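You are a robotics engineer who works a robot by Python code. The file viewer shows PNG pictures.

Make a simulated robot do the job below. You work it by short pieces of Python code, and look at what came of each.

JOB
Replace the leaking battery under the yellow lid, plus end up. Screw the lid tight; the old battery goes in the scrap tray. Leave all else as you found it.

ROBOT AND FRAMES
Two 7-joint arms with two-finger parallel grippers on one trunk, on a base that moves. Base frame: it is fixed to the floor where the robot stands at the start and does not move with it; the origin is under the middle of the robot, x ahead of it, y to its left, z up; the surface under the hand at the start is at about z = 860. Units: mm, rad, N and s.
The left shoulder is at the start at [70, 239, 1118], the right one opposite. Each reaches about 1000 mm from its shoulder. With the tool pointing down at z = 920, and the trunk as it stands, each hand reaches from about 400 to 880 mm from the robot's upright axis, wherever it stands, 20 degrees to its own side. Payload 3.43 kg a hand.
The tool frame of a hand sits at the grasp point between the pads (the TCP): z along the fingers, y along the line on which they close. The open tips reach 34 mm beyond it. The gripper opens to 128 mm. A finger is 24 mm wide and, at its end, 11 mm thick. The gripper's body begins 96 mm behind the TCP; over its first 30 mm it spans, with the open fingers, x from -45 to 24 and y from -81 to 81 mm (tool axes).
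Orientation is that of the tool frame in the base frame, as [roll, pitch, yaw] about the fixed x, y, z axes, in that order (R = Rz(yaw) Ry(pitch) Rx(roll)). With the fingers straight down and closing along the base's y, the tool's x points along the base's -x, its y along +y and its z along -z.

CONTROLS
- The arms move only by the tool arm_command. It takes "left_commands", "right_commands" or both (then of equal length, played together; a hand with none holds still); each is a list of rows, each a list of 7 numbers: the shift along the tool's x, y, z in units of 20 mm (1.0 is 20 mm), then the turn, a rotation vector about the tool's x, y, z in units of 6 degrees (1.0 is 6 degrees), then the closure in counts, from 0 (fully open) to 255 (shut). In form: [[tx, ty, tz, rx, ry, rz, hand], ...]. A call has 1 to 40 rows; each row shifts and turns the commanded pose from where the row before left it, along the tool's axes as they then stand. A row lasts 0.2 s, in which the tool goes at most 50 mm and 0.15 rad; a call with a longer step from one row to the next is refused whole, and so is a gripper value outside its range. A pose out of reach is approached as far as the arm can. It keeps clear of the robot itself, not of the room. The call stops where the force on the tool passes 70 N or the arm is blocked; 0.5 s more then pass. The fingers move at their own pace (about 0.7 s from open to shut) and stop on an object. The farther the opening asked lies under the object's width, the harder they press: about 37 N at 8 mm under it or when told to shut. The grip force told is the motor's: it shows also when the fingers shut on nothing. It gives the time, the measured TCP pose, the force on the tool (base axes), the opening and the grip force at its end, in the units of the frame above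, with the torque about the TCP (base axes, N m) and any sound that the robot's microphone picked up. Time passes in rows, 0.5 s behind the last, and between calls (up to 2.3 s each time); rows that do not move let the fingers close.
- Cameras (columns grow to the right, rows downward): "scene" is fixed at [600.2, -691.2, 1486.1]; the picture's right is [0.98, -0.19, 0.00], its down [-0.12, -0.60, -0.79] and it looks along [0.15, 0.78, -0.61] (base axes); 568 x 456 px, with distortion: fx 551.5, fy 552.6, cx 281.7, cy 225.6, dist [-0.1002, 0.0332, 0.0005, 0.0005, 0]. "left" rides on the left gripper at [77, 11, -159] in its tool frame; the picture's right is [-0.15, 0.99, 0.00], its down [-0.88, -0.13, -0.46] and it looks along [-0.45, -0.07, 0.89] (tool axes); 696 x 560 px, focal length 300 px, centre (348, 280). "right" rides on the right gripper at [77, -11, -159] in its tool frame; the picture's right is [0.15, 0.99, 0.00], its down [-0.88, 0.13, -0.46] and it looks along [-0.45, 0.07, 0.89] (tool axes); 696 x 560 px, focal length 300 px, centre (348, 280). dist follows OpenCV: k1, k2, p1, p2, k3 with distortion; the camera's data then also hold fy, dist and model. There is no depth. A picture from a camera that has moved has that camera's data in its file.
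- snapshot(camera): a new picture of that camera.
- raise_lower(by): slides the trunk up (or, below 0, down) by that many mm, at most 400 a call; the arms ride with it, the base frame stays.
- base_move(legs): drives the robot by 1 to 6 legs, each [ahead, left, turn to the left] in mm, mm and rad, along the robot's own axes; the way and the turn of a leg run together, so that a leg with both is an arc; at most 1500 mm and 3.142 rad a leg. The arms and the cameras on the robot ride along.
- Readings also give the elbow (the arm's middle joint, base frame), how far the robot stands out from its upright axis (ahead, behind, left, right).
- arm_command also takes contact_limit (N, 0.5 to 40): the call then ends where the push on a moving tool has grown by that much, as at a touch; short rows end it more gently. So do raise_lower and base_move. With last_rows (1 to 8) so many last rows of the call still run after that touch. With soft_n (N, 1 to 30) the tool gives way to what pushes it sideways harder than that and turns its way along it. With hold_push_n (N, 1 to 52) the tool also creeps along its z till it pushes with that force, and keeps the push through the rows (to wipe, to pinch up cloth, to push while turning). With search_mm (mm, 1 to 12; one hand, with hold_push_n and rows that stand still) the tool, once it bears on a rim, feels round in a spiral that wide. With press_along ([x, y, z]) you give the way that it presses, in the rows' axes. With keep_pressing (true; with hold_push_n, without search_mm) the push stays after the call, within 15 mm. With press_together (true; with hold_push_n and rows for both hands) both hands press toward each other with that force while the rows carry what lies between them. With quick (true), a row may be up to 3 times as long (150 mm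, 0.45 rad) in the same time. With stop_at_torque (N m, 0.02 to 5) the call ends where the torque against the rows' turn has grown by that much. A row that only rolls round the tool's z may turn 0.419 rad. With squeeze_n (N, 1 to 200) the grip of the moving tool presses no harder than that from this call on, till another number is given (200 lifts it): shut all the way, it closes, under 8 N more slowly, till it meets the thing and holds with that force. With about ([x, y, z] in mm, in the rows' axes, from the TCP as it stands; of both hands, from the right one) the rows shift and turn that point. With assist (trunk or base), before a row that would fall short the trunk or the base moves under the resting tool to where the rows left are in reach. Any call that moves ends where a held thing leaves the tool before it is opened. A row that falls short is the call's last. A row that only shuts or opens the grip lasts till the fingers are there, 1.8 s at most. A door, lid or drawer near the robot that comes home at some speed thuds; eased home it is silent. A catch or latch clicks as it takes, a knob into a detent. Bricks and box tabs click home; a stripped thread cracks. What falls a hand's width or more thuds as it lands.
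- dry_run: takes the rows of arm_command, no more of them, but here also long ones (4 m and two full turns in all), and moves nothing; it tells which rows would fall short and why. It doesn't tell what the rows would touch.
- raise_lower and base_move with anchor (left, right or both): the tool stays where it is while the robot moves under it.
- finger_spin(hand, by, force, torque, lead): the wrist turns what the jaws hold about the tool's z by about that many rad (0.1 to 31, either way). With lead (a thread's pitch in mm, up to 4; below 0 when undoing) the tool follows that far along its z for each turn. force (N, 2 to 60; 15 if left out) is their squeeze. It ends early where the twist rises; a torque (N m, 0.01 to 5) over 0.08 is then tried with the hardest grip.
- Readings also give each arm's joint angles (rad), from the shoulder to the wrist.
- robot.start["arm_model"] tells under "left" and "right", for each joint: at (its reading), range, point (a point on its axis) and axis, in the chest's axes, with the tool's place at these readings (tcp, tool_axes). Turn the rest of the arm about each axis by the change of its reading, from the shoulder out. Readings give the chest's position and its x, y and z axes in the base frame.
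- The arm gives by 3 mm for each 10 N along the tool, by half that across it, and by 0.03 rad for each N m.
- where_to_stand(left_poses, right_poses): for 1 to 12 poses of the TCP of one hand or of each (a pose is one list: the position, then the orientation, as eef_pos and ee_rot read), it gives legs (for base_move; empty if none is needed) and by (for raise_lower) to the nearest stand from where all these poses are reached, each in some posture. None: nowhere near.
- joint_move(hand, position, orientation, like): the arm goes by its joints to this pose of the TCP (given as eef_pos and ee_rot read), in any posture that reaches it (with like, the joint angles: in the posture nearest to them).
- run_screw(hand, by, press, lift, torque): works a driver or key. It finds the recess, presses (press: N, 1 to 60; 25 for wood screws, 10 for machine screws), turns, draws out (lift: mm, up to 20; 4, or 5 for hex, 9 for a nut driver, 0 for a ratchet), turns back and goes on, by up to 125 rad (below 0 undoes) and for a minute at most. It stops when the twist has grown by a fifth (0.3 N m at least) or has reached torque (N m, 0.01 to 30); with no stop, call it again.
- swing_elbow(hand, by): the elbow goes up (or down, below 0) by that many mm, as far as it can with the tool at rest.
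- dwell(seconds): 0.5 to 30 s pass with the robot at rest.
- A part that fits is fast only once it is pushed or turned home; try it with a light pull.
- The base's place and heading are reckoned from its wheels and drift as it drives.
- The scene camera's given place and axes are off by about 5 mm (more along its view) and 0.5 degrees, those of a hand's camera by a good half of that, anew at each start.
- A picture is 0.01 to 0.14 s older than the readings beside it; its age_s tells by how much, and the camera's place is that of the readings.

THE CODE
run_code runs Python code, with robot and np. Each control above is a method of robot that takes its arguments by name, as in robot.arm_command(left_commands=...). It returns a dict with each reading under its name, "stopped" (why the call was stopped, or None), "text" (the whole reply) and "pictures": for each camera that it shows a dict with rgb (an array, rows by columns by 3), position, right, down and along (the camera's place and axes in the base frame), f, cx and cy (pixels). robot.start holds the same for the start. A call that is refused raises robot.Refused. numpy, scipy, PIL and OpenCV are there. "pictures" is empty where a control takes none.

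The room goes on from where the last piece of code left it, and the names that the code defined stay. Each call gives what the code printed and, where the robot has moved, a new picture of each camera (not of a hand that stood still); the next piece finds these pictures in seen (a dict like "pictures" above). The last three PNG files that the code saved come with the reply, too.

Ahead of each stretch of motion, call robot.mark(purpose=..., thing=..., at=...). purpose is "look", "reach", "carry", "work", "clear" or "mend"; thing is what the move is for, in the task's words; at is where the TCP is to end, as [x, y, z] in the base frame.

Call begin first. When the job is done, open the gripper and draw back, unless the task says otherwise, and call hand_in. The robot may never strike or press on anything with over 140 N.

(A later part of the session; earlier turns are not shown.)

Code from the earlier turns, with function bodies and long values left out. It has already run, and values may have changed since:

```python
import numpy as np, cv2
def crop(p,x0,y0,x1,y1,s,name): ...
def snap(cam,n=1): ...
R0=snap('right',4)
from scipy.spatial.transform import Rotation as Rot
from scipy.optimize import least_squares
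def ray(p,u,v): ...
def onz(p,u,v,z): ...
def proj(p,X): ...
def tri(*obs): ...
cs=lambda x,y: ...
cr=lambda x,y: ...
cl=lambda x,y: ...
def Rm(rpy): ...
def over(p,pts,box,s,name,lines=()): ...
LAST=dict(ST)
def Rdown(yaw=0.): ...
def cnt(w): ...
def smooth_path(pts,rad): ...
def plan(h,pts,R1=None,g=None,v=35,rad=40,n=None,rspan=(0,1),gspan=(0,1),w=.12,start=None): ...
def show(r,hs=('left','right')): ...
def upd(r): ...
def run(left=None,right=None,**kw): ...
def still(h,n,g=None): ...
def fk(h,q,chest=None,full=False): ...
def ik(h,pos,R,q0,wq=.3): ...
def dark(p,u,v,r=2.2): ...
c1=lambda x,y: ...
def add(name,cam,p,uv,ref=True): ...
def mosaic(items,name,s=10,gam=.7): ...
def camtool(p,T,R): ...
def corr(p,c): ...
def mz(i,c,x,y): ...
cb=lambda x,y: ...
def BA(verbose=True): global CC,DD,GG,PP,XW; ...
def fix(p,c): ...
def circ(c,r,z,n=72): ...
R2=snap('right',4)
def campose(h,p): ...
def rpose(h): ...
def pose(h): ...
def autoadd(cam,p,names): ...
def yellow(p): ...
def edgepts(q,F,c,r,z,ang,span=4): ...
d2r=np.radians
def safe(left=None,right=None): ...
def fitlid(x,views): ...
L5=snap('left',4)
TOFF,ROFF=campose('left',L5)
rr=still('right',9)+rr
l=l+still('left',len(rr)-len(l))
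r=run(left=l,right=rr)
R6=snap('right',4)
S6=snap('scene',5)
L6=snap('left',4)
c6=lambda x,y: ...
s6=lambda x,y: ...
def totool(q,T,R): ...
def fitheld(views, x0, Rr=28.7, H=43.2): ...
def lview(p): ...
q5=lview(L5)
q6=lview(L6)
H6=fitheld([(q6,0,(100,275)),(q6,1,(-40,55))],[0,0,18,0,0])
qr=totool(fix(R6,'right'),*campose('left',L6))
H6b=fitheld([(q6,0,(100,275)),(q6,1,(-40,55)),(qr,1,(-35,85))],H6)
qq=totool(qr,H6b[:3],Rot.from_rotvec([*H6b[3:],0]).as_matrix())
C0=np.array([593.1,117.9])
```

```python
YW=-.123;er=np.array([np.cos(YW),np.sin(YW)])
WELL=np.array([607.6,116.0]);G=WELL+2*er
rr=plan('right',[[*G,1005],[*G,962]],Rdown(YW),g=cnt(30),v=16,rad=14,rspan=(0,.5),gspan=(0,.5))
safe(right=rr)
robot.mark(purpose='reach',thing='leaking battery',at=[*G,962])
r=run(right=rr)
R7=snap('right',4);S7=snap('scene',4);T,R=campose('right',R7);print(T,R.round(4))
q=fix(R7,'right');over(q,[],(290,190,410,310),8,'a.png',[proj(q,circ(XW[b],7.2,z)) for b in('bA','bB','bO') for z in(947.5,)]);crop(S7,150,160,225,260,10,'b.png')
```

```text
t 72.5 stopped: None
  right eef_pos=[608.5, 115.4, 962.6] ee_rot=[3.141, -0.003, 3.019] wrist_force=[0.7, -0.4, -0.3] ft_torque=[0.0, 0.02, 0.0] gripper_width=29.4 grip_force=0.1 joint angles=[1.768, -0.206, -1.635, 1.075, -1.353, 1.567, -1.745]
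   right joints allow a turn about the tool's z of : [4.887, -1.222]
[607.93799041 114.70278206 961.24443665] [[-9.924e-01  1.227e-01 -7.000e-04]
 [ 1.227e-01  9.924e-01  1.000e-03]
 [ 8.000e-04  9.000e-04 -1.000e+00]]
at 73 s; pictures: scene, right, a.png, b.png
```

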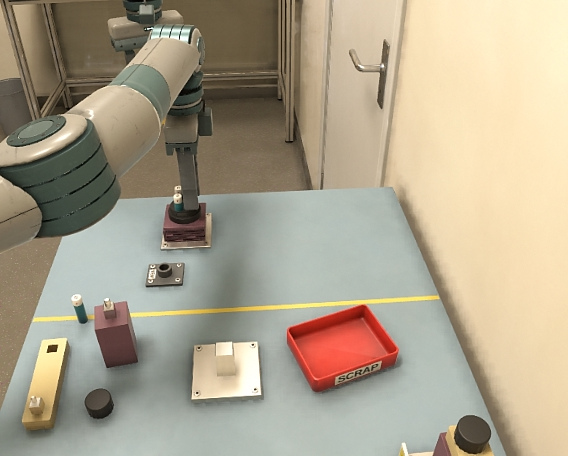

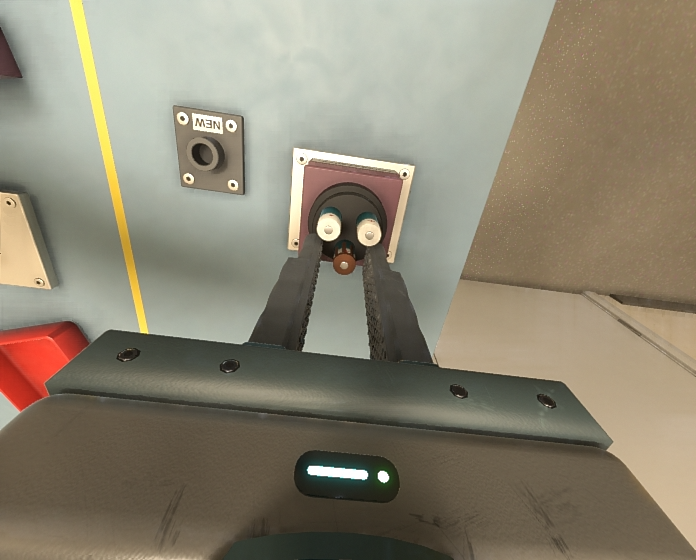

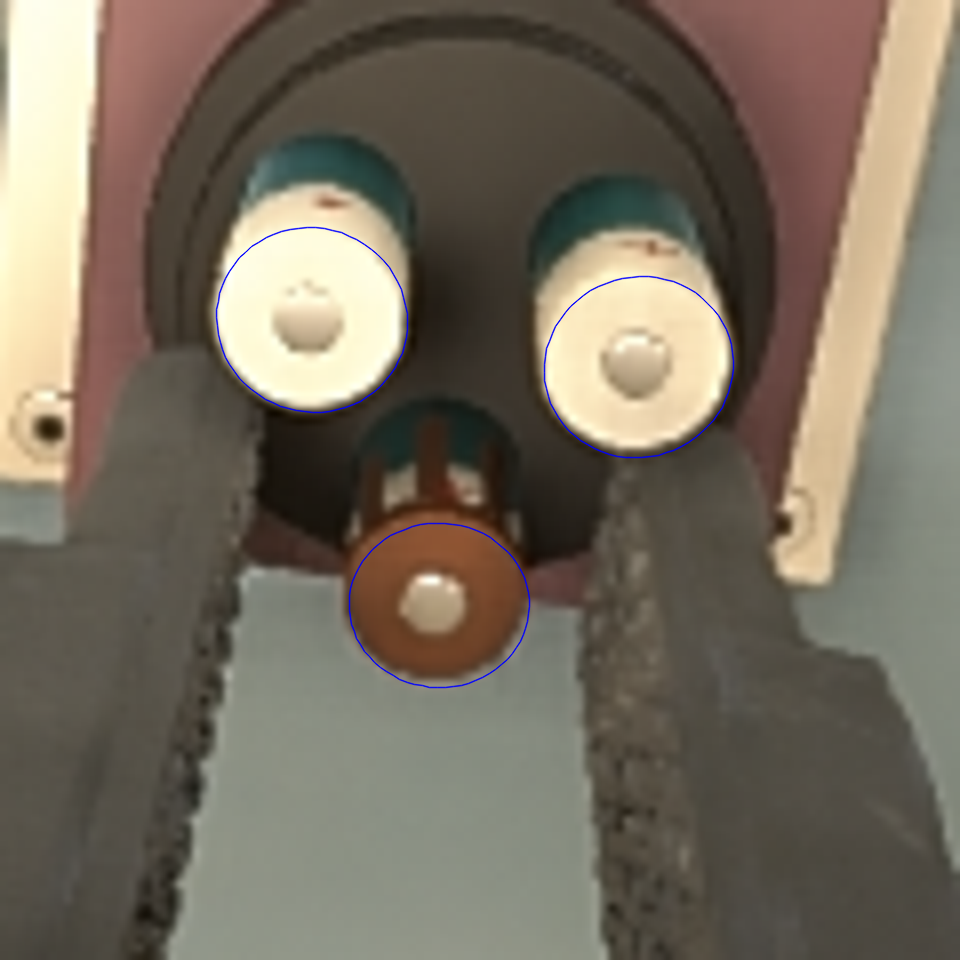

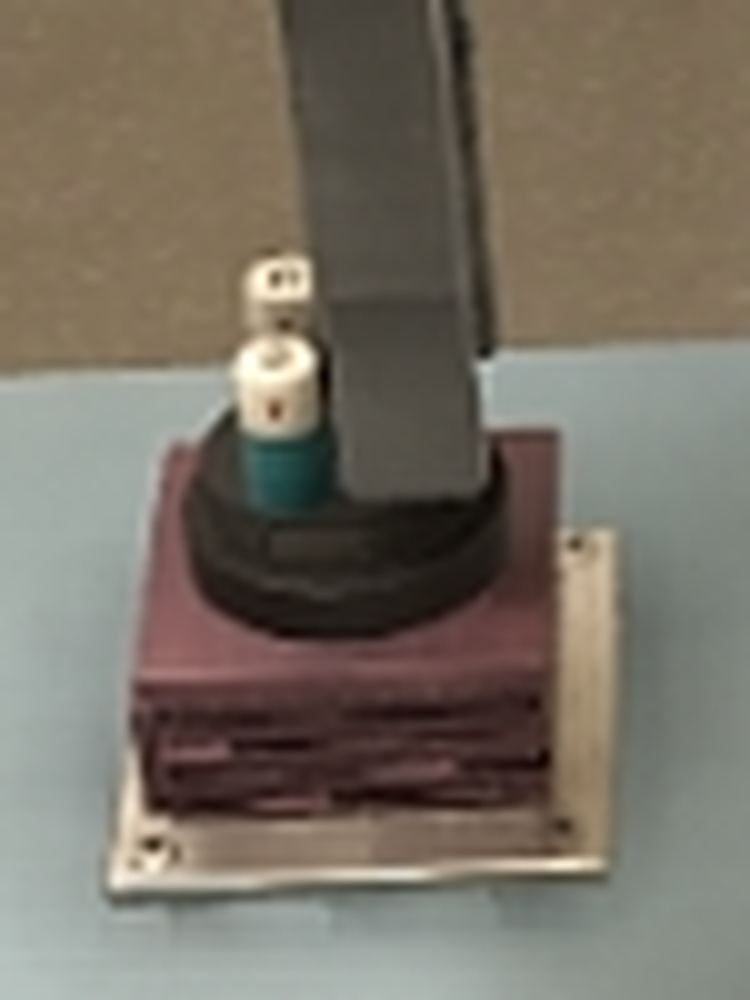

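```python
T7,RR7=campose('right',R7)
robot.mark(purpose='work',thing='leaking battery',at=[608.7,115.4,995])
r=run(right=[[-.04,.035,0,0,0,0,cnt(22)],[0,0,0,0,0,0,255]],squeeze_n=25)
R8=snap('right',4);T8,RR8=campose('right',R8);print(T8)
r=run(right=[[0,0,-.25,0,0,0,255]]*7,contact_limit=12)
R9=snap('right',4);S9=snap('scene',4);T9,RR9=campose('right',R9);print(T9)
mosaic([(R8,(348,240),(50,60)),(R9,(348,240),(50,60))],'a.png',s=7,gam=.7);crop(S9,150,150,225,250,10,'b.png')
```

```text
t 73.8 stopped: None
  right eef_pos=[610.2, 117.3, 962.6] ee_rot=[-3.14, -0.004, 3.019] wrist_force=[0.8, -0.1, 0.1] ft_torque=[-0.01, 0.02, 0.03] gripper_width=13.0 grip_force=24.6 joint angles=[1.766, -0.213, -1.635, 1.059, -1.351, 1.573, -1.754]
   right joints allow a turn about the tool's z of : [4.887, -1.222]
[608.53422103 115.33291254 962.10014036]
t 75.6 stopped: None
  right eef_pos=[608.7, 117.1, 997.0] ee_rot=[-3.138, -0.004, 3.019] wrist_force=[0.5, 0.1, -0.5] ft_torque=[0.0, 0.01, -0.01] gripper_width=13.0 grip_force=24.0 joint angles=[1.81, -0.22, -1.606, 1.025, -1.323, 1.618, -1.772]
   right joints allow a turn about the tool's z of : [5.061, -1.222]
[609.26921614 116.70731181 996.5145797 ]
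at 76 s; pictures: scene, right, a.png, b.png
```

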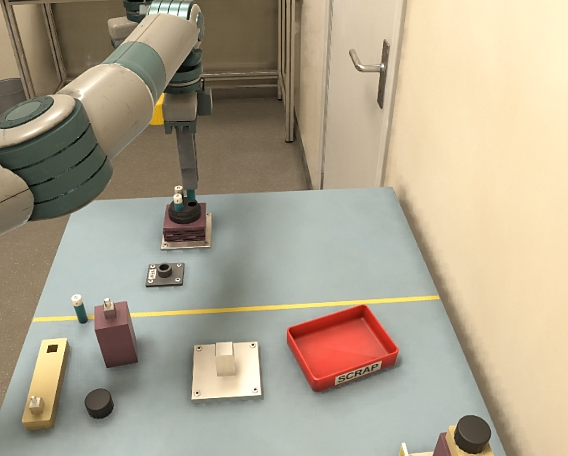

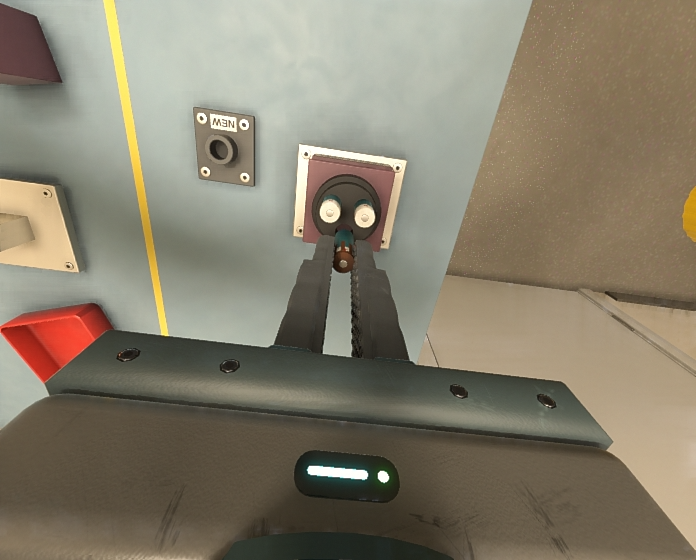

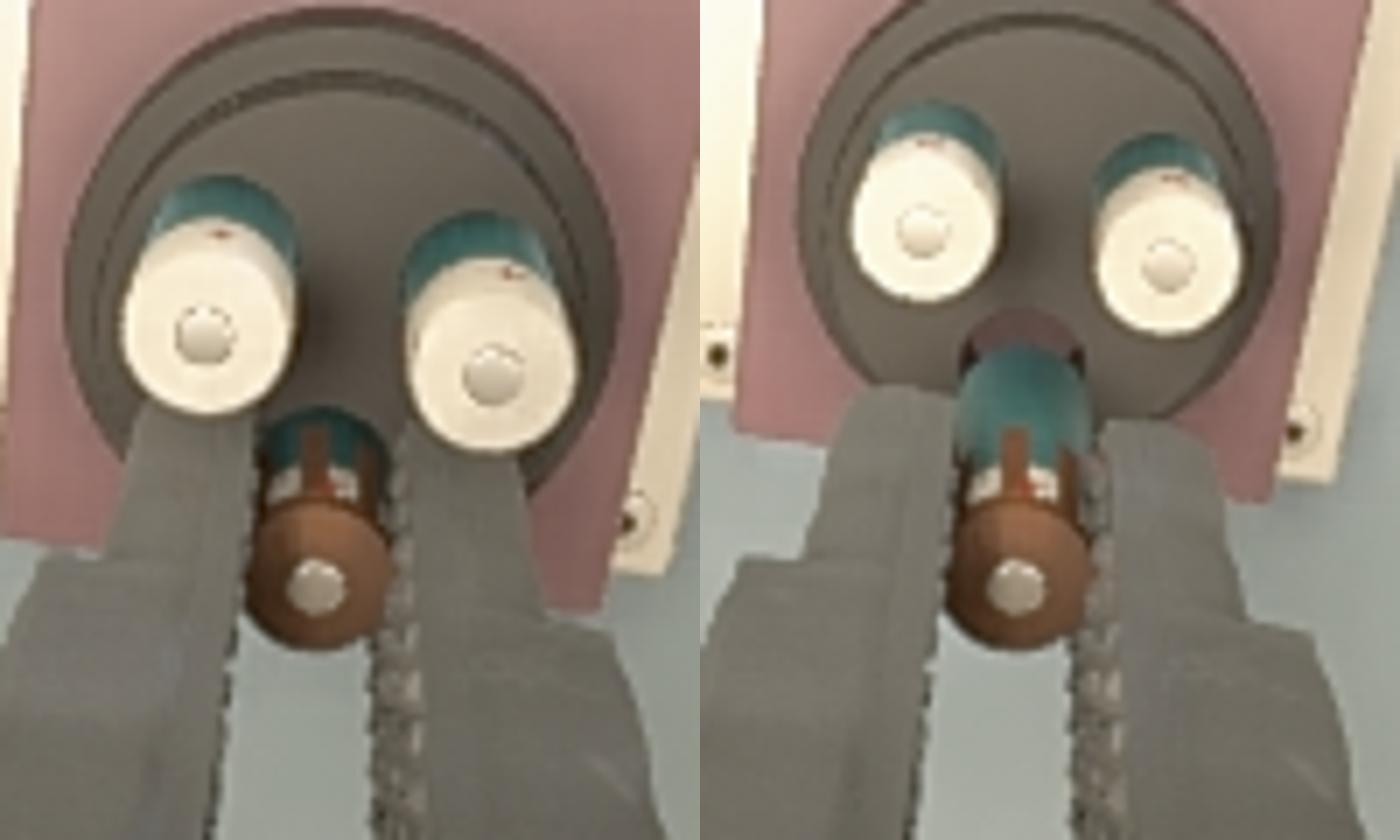

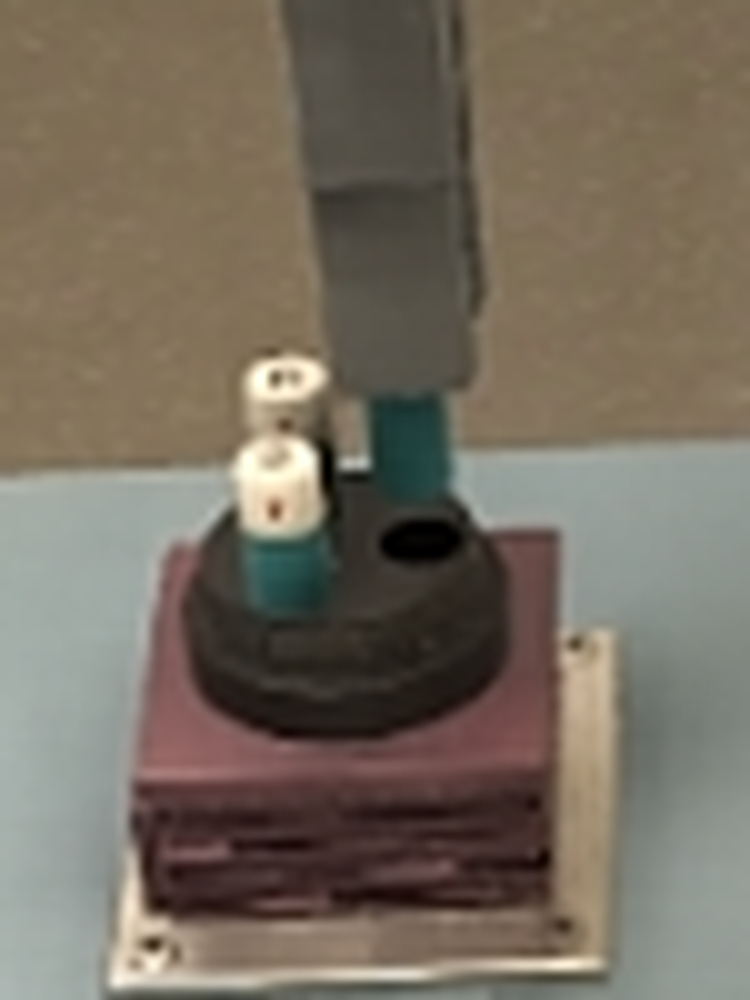

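```python
autoadd('right',R9,['n1','n2','n3','n4','p1','p2','p4'])
autoadd('right',R8,['n1','n2','n3','n4','p1','p2','p4'])
m8=lambda x,y:(298+x/7-.5,180+y/7-.5)
add('bA','right',R8,m8(205,334),False);add('bB','right',R8,m8(494,374),False);add('bA','right',R9,m8(222,230),False);add('bB','right',R9,m8(468,266),False)
BA()
qs=fix(S9,'scene');qr=fix(R6,'right');qr2=fix(R2,'right');qr0=fix(R0,'right')
st=lambda x,y:(270+x/4-.5,280+y/4-.5)
print('rim corner',tri((qs,*st(70,195)),(qr,85,294)),tri((qs,*st(180,400)),(qr,3,298)))
cs_=[onz(qs,*st(*uv),890) for uv in((68,193),(380,94),(518,283),(178,403))];print(np.round(cs_),np.mean(cs_,0))
print('block top',tri((qs,*cs(336,697)),(qr2,358,186),(qr0,265.5,172)))
print('block corners',[onz(qs,*cs(*uv),945).round() for uv in((272,730),(432,706),(440,822),(275,850))], tri((qs,*cs(432,706)),(qr0,888/3-.5,582/3-.5)))
print('post',tri((qs,*cs(920,942)),(qr2,288,291)))
print('new battery',tri((qs,60+293/18-.5,280+318/18-.5),(qr0,*cr(131,122)),(qr2,444.3,124.3)))
```

```text
n1 [200.  117.6] [1.06 0.34]
n2 [243.4 124.5] [0.07 0.03]
n3 [243.9 177.3] [ 0.38 -0.09]
n4 [204.1 171.5] [ 0.75 -0.06]
p1 [305.4 154.1] [ 0.28 -0.29]
p2 [396.9 168.6] [ 0.27 -0.83]
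p4 [299.6 230.4] [ 0.49 -0.07]
n1 [182.5 117.9] [-1.02 -0.92]
n2 [231.7 125.7] [-2.12 -1.73]
n3 [233.2 184.8] [-1.37 -1.13]
n4 [188.6 178.4] [-1.32 -1.29]
p1 [302.  158.9] [-1.45 -1.24]
p2 [404.9 175. ] [-1.05 -2.03]
p4 [296.  243.2] [-0.91 -0.95]
rms 1.2298660088569124 max 4.77323945965793 78
scene [ 2.49 -1.92  7.06] [-0.41  0.19  0.11]
left [2.33 2.34 2.68] [ 0.21 -0.16 -0.1 ]
right [ 2.91  0.93 -2.24] [ 0.09 -0.09  0.11]
[  11.47   33.07    0.37   20.8  -103.81   29.88   54.42] [-0.85  0.21] [-0.7704 -0.5862 -0.001 ]
{'bA': [584.1, 106.1, 948.7], 'bB': [587.3, 131.0, 948.3], 'bO': [607.8, 116.1, 947.9], 'bt': [421.9, -69.2, 910.5], 'n1': [525.7, -7.9, 867.7], 'n2': [529.9, 28.3, 867.7], 'n3': [573.5, 23.0, 867.5], 'n4': [569.3, -12.8, 867.6], 'p1': [552.3, 80.7, 867.3], 'p2': [562.3, 163.9, 867.2], 'p3': [633.5, 155.5, 867.1], 'p4': [623.3, 72.1, 867.2]}
rim corner (array([ 718. , -167.8,  886.6]), [0.8, 0.8]) (array([ 735.6, -261.5,  887.2]), [0.1, 0.1])
[[ 718. -169.  890.]
 [ 842. -145.  890.]
 [ 860. -240.  890.]
 [ 734. -264.  890.]] [ 788.37373419 -204.58631636  890.        ]
block top (array([ 481.3, -144.3,  968.5]), [0.5, 1.2, 0.8])
block corners [array([ 459., -129.,  945.]), array([ 502., -127.,  945.]), array([ 505., -171.,  945.]), array([ 462., -173.,  945.])] (array([ 501.4, -121.6,  939.5]), [0.4, 0.4])
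post (array([ 624.7, -206.9,  912.5]), [0.0, 0.0])
new battery (array([421.8, -69.1, 909.1]), [0.4, 0.6, 0.4])
at 76 s; pictures: none, as the robot has not moved
```

```python
def pose(h):
    a,Ra=campose(h,snap(h));b,Rb=rpose(h)
    return (a+b)/2,Ra@Rot.from_rotvec(.3*Rot.from_matrix(Ra.T@Rb).as_rotvec()).as_matrix()
rr=plan('right',[[612,113,1012],[780,-200,1005],[780,-200,935]],Rdown(YW),rad=[14,50],v=40)
safe(right=rr)
robot.mark(purpose='carry',thing='old battery to the scrap tray',at=[780,-200,927])
r=run(right=rr)
r=run(right=[[0,0,.125,0,0,0,255]]*6,contact_limit=3)
print(pose('right')[0])
R10=snap('right',2);S10=snap('scene',3);crop(S10,270,260,420,410,6,'a.png')
```

```text
t 79.3 stopped: None
  right eef_pos=[781.4, -200.7, 935.2] ee_rot=[-3.142, 0.001, 3.019] wrist_force=[-0.2, 0.5, -1.2] ft_torque=[0.02, 0.03, -0.01] gripper_width=12.9 grip_force=24.3 joint angles=[1.7, 0.229, -1.682, 0.902, -1.424, 1.58, -2.351]
   right joints allow a turn about the tool's z of : [5.411, -0.524]
t 81.0 stopped: stopped in row 6 (right hand): the force on the tool changed by as much as was asked; the commanded pose now lies on the row's line, as far along as the tool got
  right eef_pos=[781.0, -199.5, 926.7] ee_rot=[-3.14, 0.0, 3.019] wrist_force=[0.1, -0.3, -0.2] ft_torque=[-0.02, 0.04, 0.03] gripper_width=12.9 grip_force=24.2 joint angles=[1.688, 0.227, -1.684, 0.902, -1.431, 1.571, -2.351]
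   right joints allow a turn about the tool's z of : [5.411, -0.524]
   stopped in row 6 (right hand) : the force on the tool changed by as much as was asked; the commanded pose now lies on the row's line, as far along as the tool got
[ 780.9722036  -199.54710898  926.59788414]
at 81 s; pictures: scene, right, a.png
```

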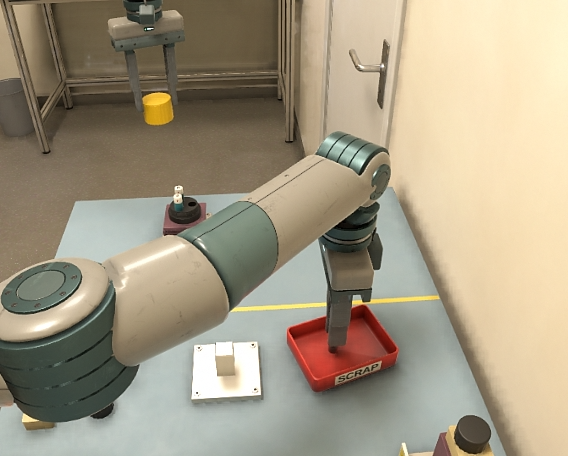

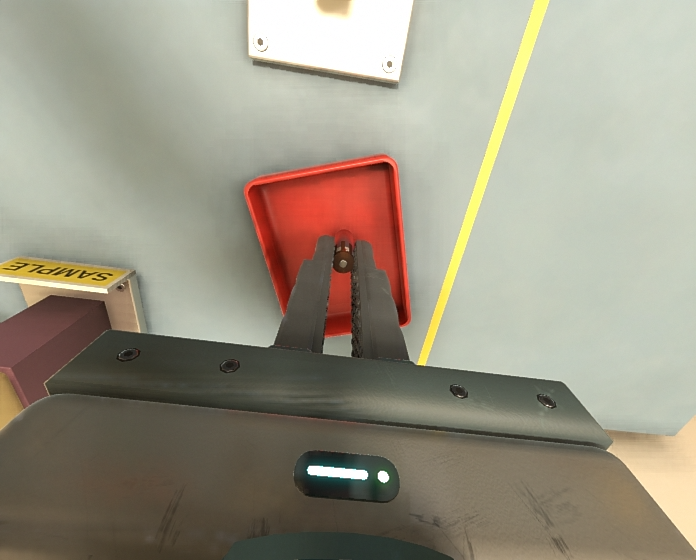

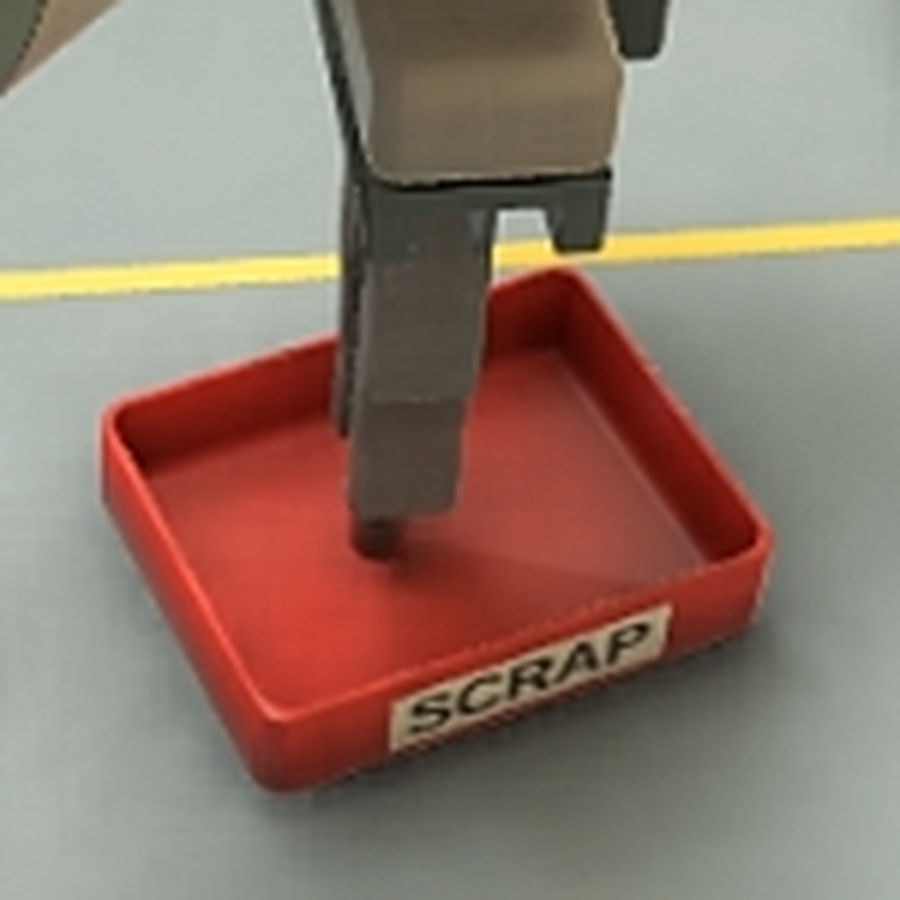

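```python
p0,_=pose('right')
robot.mark(purpose='clear',thing='old battery',at=[p0[0],p0[1],1000])
r=run(right=still('right',1,cnt(38)))
NB=np.array([421.8,-69.1]);G=NB+2*er
rr=plan('right',[[p0[0],p0[1],1035],[*G,1040],[*G,958]],Rdown(YW),rad=[70,45],v=44)
safe(right=rr)
robot.mark(purpose='reach',thing='new battery',at=[*G,924])
r=run(right=rr)
R11=snap('right',4);S11=snap('scene',4);T,R=campose('right',R11);print(T)
q=fix(R11,'right');over(q,[],(290,180,410,300),8,'a.png',[proj(q,circ(NB,7.2,z)) for z in(909,860)])
crop(R11,480,250,696,400,6,'b.png')
```

```text
t 81.7 stopped: None
  right eef_pos=[780.2, -199.7, 927.6] ee_rot=[3.137, 0.0, 3.018] wrist_force=[-1.1, 0.2, 0.6] ft_torque=[-0.01, 0.02, -0.01] gripper_width=38.0 grip_force=0.1 joint angles=[1.686, 0.23, -1.681, 0.908, -1.429, 1.567, -2.347]
   left_mean force : [-0.12, -0.17, -0.23]
   right_mean force : [0.16, 0.02, -0.11]
   right joints allow a turn about the tool's z of : [5.411, -0.524]
t 85.6 stopped: None
  right eef_pos=[424.3, -70.2, 958.3] ee_rot=[3.141, 0.0, 3.018] wrist_force=[-0.1, -0.8, -1.2] ft_torque=[0.0, -0.01, 0.02] gripper_width=38.0 grip_force=0.1 joint angles=[1.855, 0.271, -1.632, 2.128, -1.332, 1.442, -1.185]
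   right joints allow a turn about the tool's z of : [5.236, -1.745]
[423.2840751  -70.00398761 957.46435342]
at 86 s; pictures: scene, right, a.png, b.png
```

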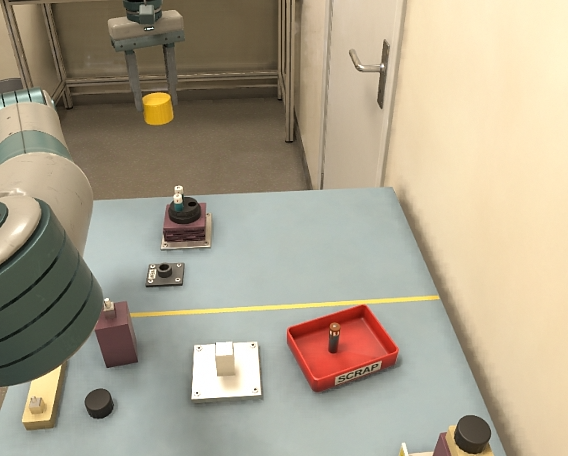

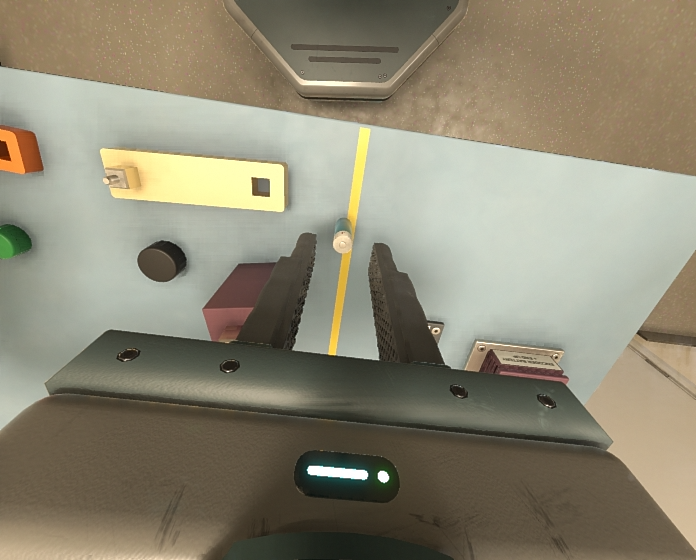

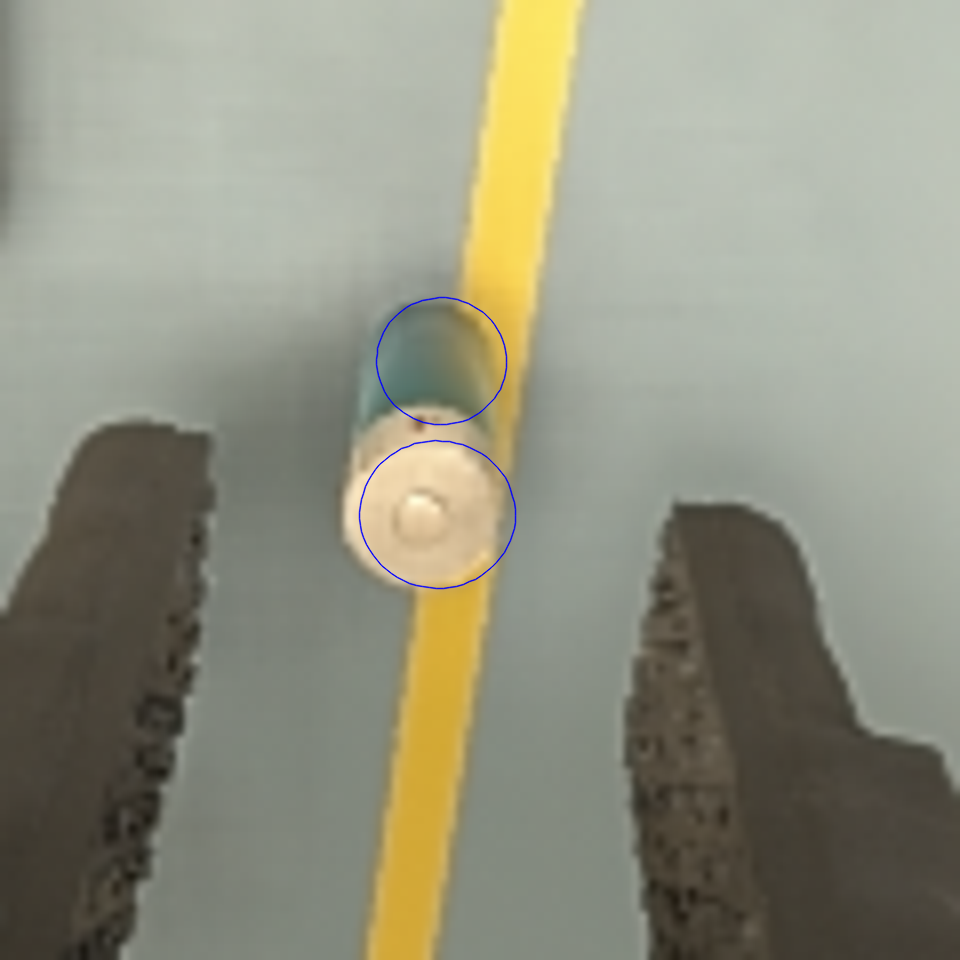

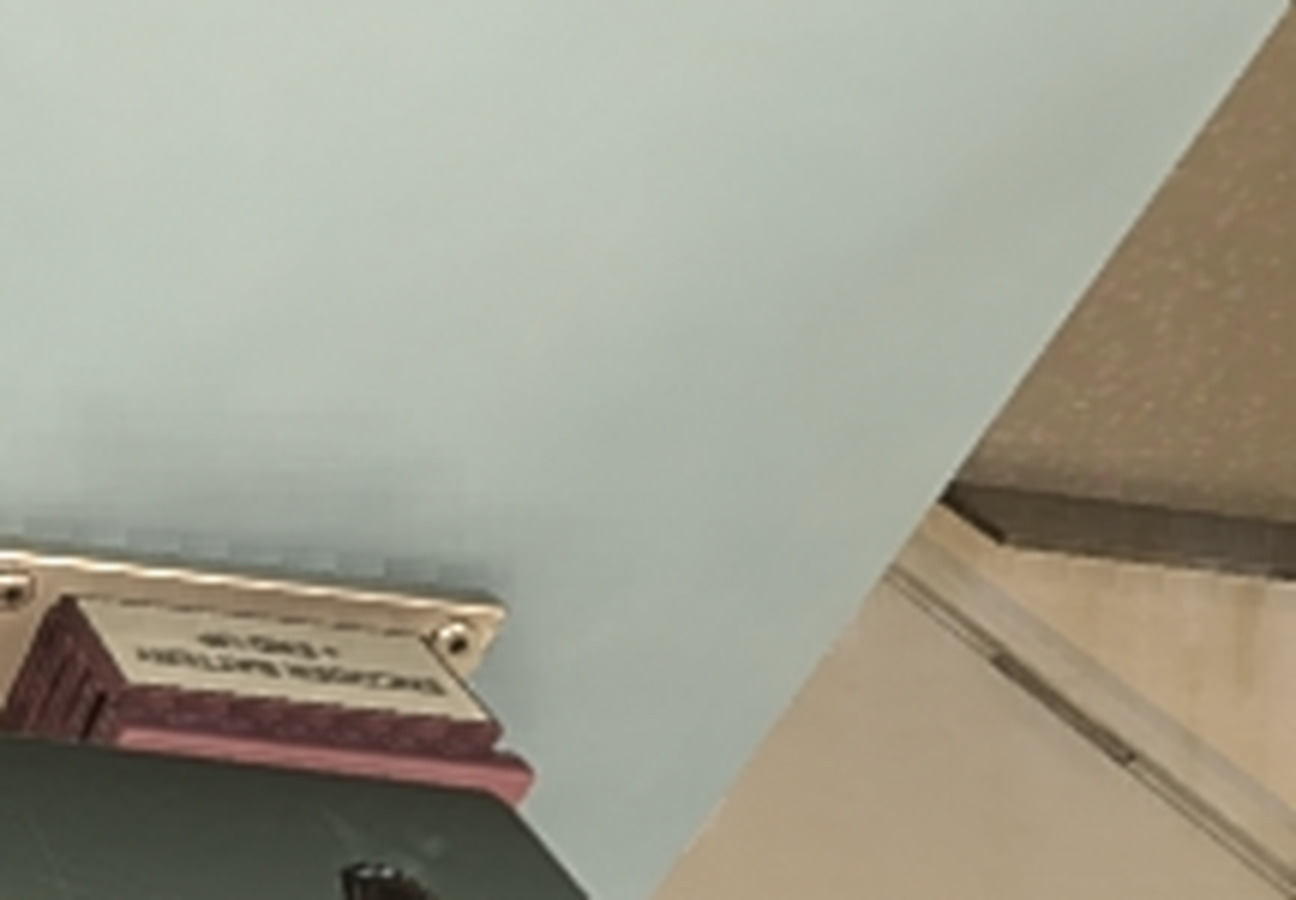

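```python
def rview(p): return totool(fix(p,'right'),*campose('right',p))
old=onz(rview(R8),*m8(318,586),14);print('old in hand',old)
p0,R0_=pose('right')
b=onz(rview(R11),290+420/8-.5,180+517/8-.5,p0[2]-910);print('new in tool',b)
tgt=p0+R0_@(b-[2.0,old[1],14]);print(tgt)
r=run(right=plan('right',[tgt],Rdown(YW),g=cnt(26),v=14,start=(p0,R0_)))
R12=snap('right',4)
mosaic([(R8,(348,250),(40,40)),(R12,(348,250),(40,40))],'a.png',s=9,gam=.8)
```

```text
old in hand [ 1.17378143  0.26548745 14.        ]
new in tool [ 1.46427051 -0.91318733 47.88217671]
[424.1993053  -71.32670458 923.9998451 ]
t 87.1 stopped: None
  right eef_pos=[425.2, -70.6, 922.6] ee_rot=[-3.137, -0.004, 3.019] wrist_force=[0.2, 0.4, -0.3] ft_torque=[-0.01, -0.02, 0.01] gripper_width=24.9 grip_force=0.0 joint angles=[1.801, 0.267, -1.674, 2.138, -1.403, 1.419, -1.173]
   right joints allow a turn about the tool's z of : [5.061, -1.745]
at 87 s; pictures: scene, right, a.png
```

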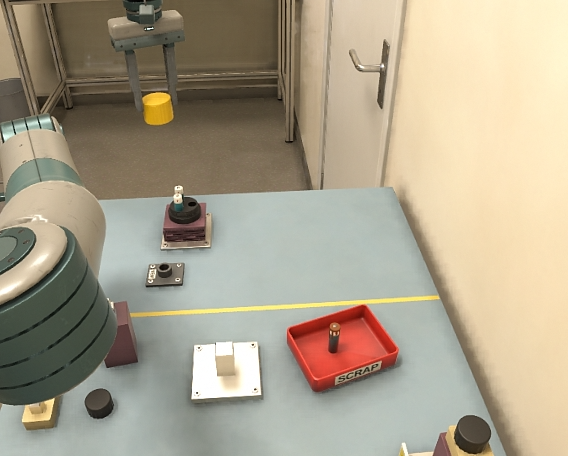

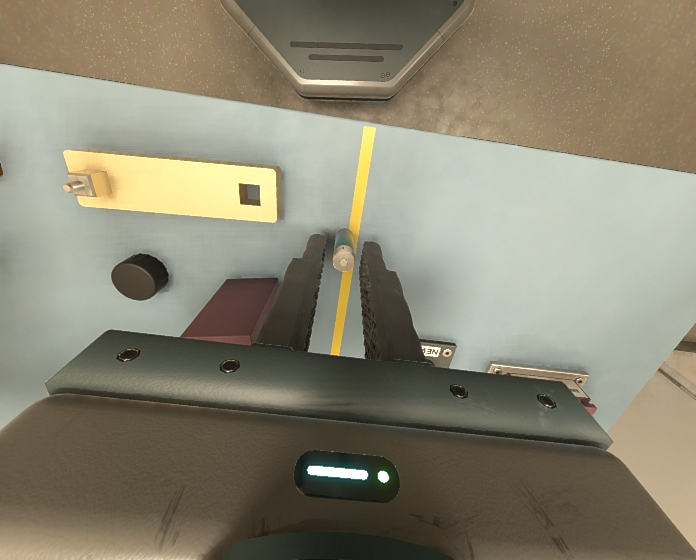

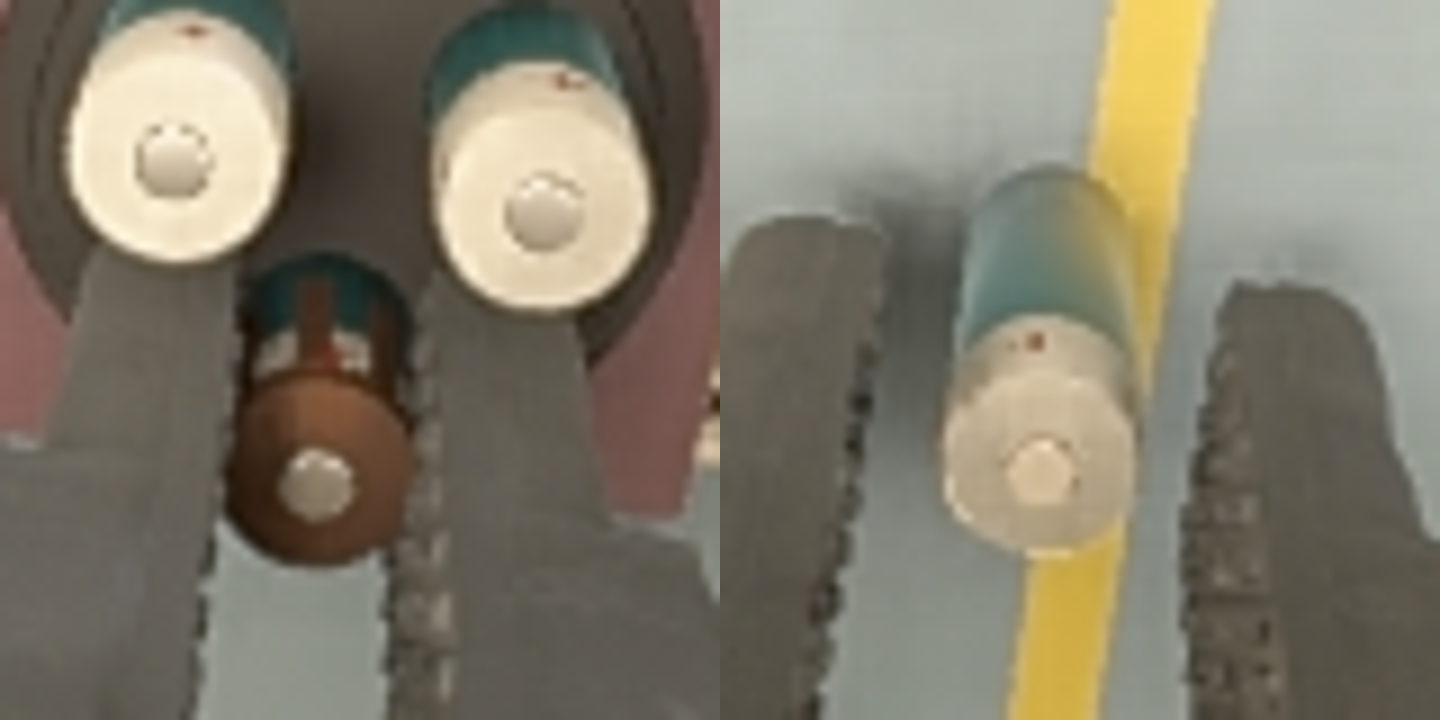

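```python
r=run(right=still('right',1,255),squeeze_n=25)
R13=snap('right',4);p13,RR13=pose('right');print(p13)
assert 11<LAST['right_gripper_width']<15
G=np.array([607.8,116.0])+2*er
rr=plan('right',[[p13[0],p13[1],1038],[*G,1038],[*G,994]],RR13,rad=[60,18],v=34,start=(p13,RR13))
safe(right=rr)
robot.mark(purpose='carry',thing='new battery',at=[*G,961])
r=run(right=rr)
R14=snap('right',5);S14=snap('scene',6);print(campose('right',R14))
mosaic([(R9,(348,235),(40,45)),(R14,(348,235),(40,45))],'a.png',s=9,gam=.7)
mosaic([(S9,(187,200),(20,25)),(S14,(187,200),(20,25))],'b.png',s=18,gam=.7)
```

```text
t 88.4 stopped: None
  right eef_pos=[425.5, -70.9, 922.7] ee_rot=[3.141, 0.001, 3.019] wrist_force=[0.4, -0.1, 0.9] ft_torque=[0.0, -0.01, -0.02] gripper_width=13.0 grip_force=24.0 joint angles=[1.801, 0.269, -1.674, 2.143, -1.41, 1.417, -1.169]
   left_mean force : [0.08, 0.21, -0.28]
   right_mean force : [-0.03, -0.33, 0.11]
   right joints allow a turn about the tool's z of : [5.061, -1.745]
[424.32830995 -70.64460866 922.99946402]
t 92.3 stopped: None
  right eef_pos=[610.5, 116.2, 992.2] ee_rot=[3.141, -0.001, 3.019] wrist_force=[-0.9, -0.7, 0.8] ft_torque=[0.02, 0.0, 0.01] gripper_width=13.0 grip_force=24.0 joint angles=[1.815, -0.216, -1.618, 1.035, -1.318, 1.604, -1.77]
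   right joints allow a turn about the tool's z of : [4.887, -1.222]
(array([609.1751661 , 115.81375321, 993.90772337]), array([[-9.92419608e-01,  1.22887690e-01,  1.39191273e-03],
       [ 1.22886760e-01,  9.92420426e-01, -7.35800827e-04],
       [-1.47178349e-03, -5.59175524e-04, -9.99998761e-01]]))
at 92 s; pictures: scene, right, a.png, b.png
```

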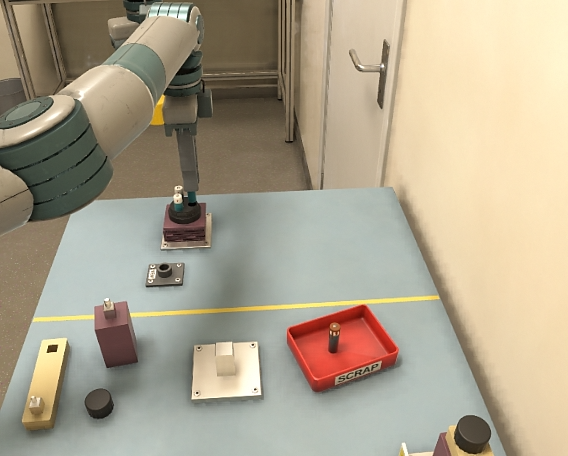

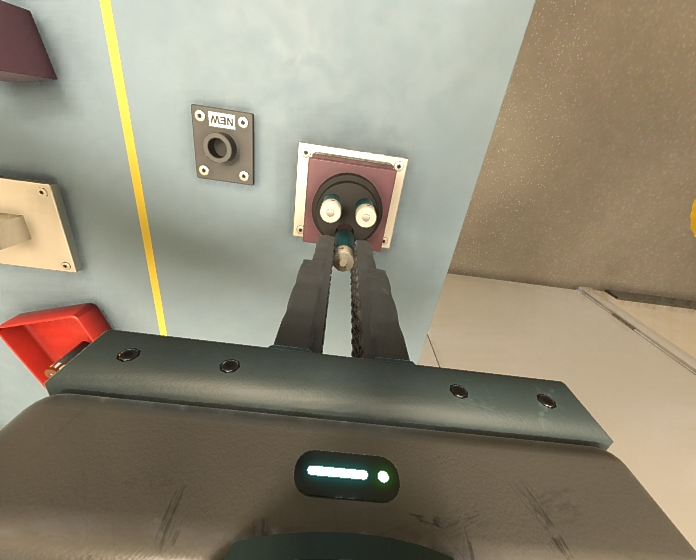

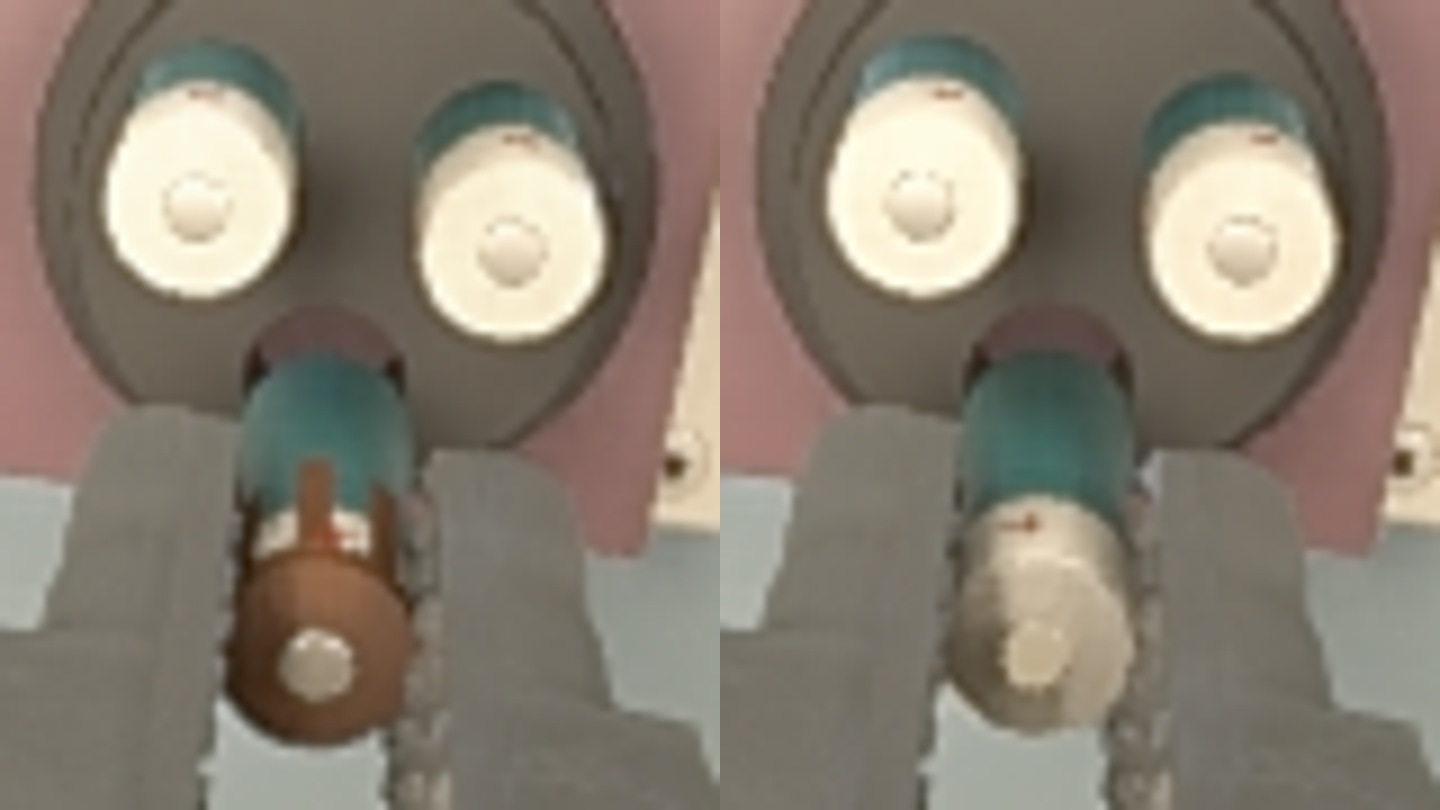

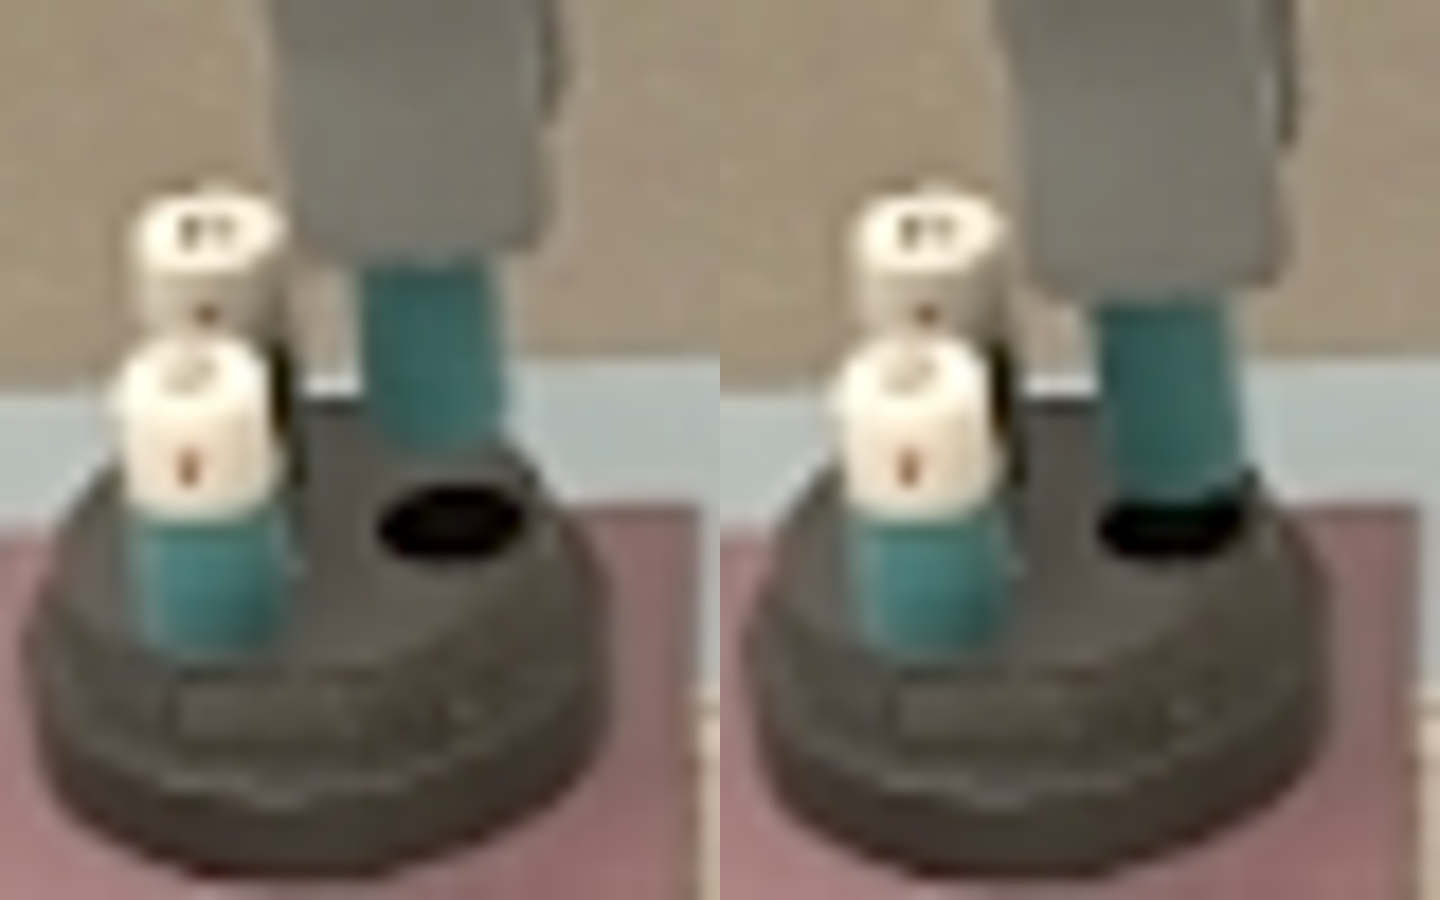

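```python
rows=[[.04,0,.075,0,0,0,255],[.02,0,.1,0,0,0,255]]+[[0,0,.125,0,0,0,255]]*3+[[0,0,.2,0,0,0,255]]*4+[[0,0,.125,0,0,0,255]]*5
r=run(right=rows,contact_limit=5)
R15=snap('right',5);S15=snap('scene',6);print(campose('right',R15)[0])
mosaic([(R8,(348,245),(40,45)),(R15,(348,245),(40,45))],'a.png',s=9,gam=.7)
```

```text
t 95.4 stopped: stopped in row 13 (right hand): the force on the tool changed by as much as was asked; the commanded pose now lies on the row's line, as far along as the tool got
  right eef_pos=[608.5, 116.6, 963.7] ee_rot=[-3.14, -0.001, 3.019] wrist_force=[-0.6, 0.6, 1.1] ft_torque=[-0.02, -0.02, 0.02] gripper_width=13.0 grip_force=23.4 joint angles=[1.784, -0.211, -1.658, 1.068, -1.328, 1.555, -1.752]
   right joints allow a turn about the tool's z of : [4.887, -1.222]
   stopped in row 13 (right hand) : the force on the tool changed by as much as was asked; the commanded pose now lies on the row's line, as far along as the tool got
[608.4991358  116.45691643 963.41995166]
at 95 s; pictures: scene, right, a.png
```

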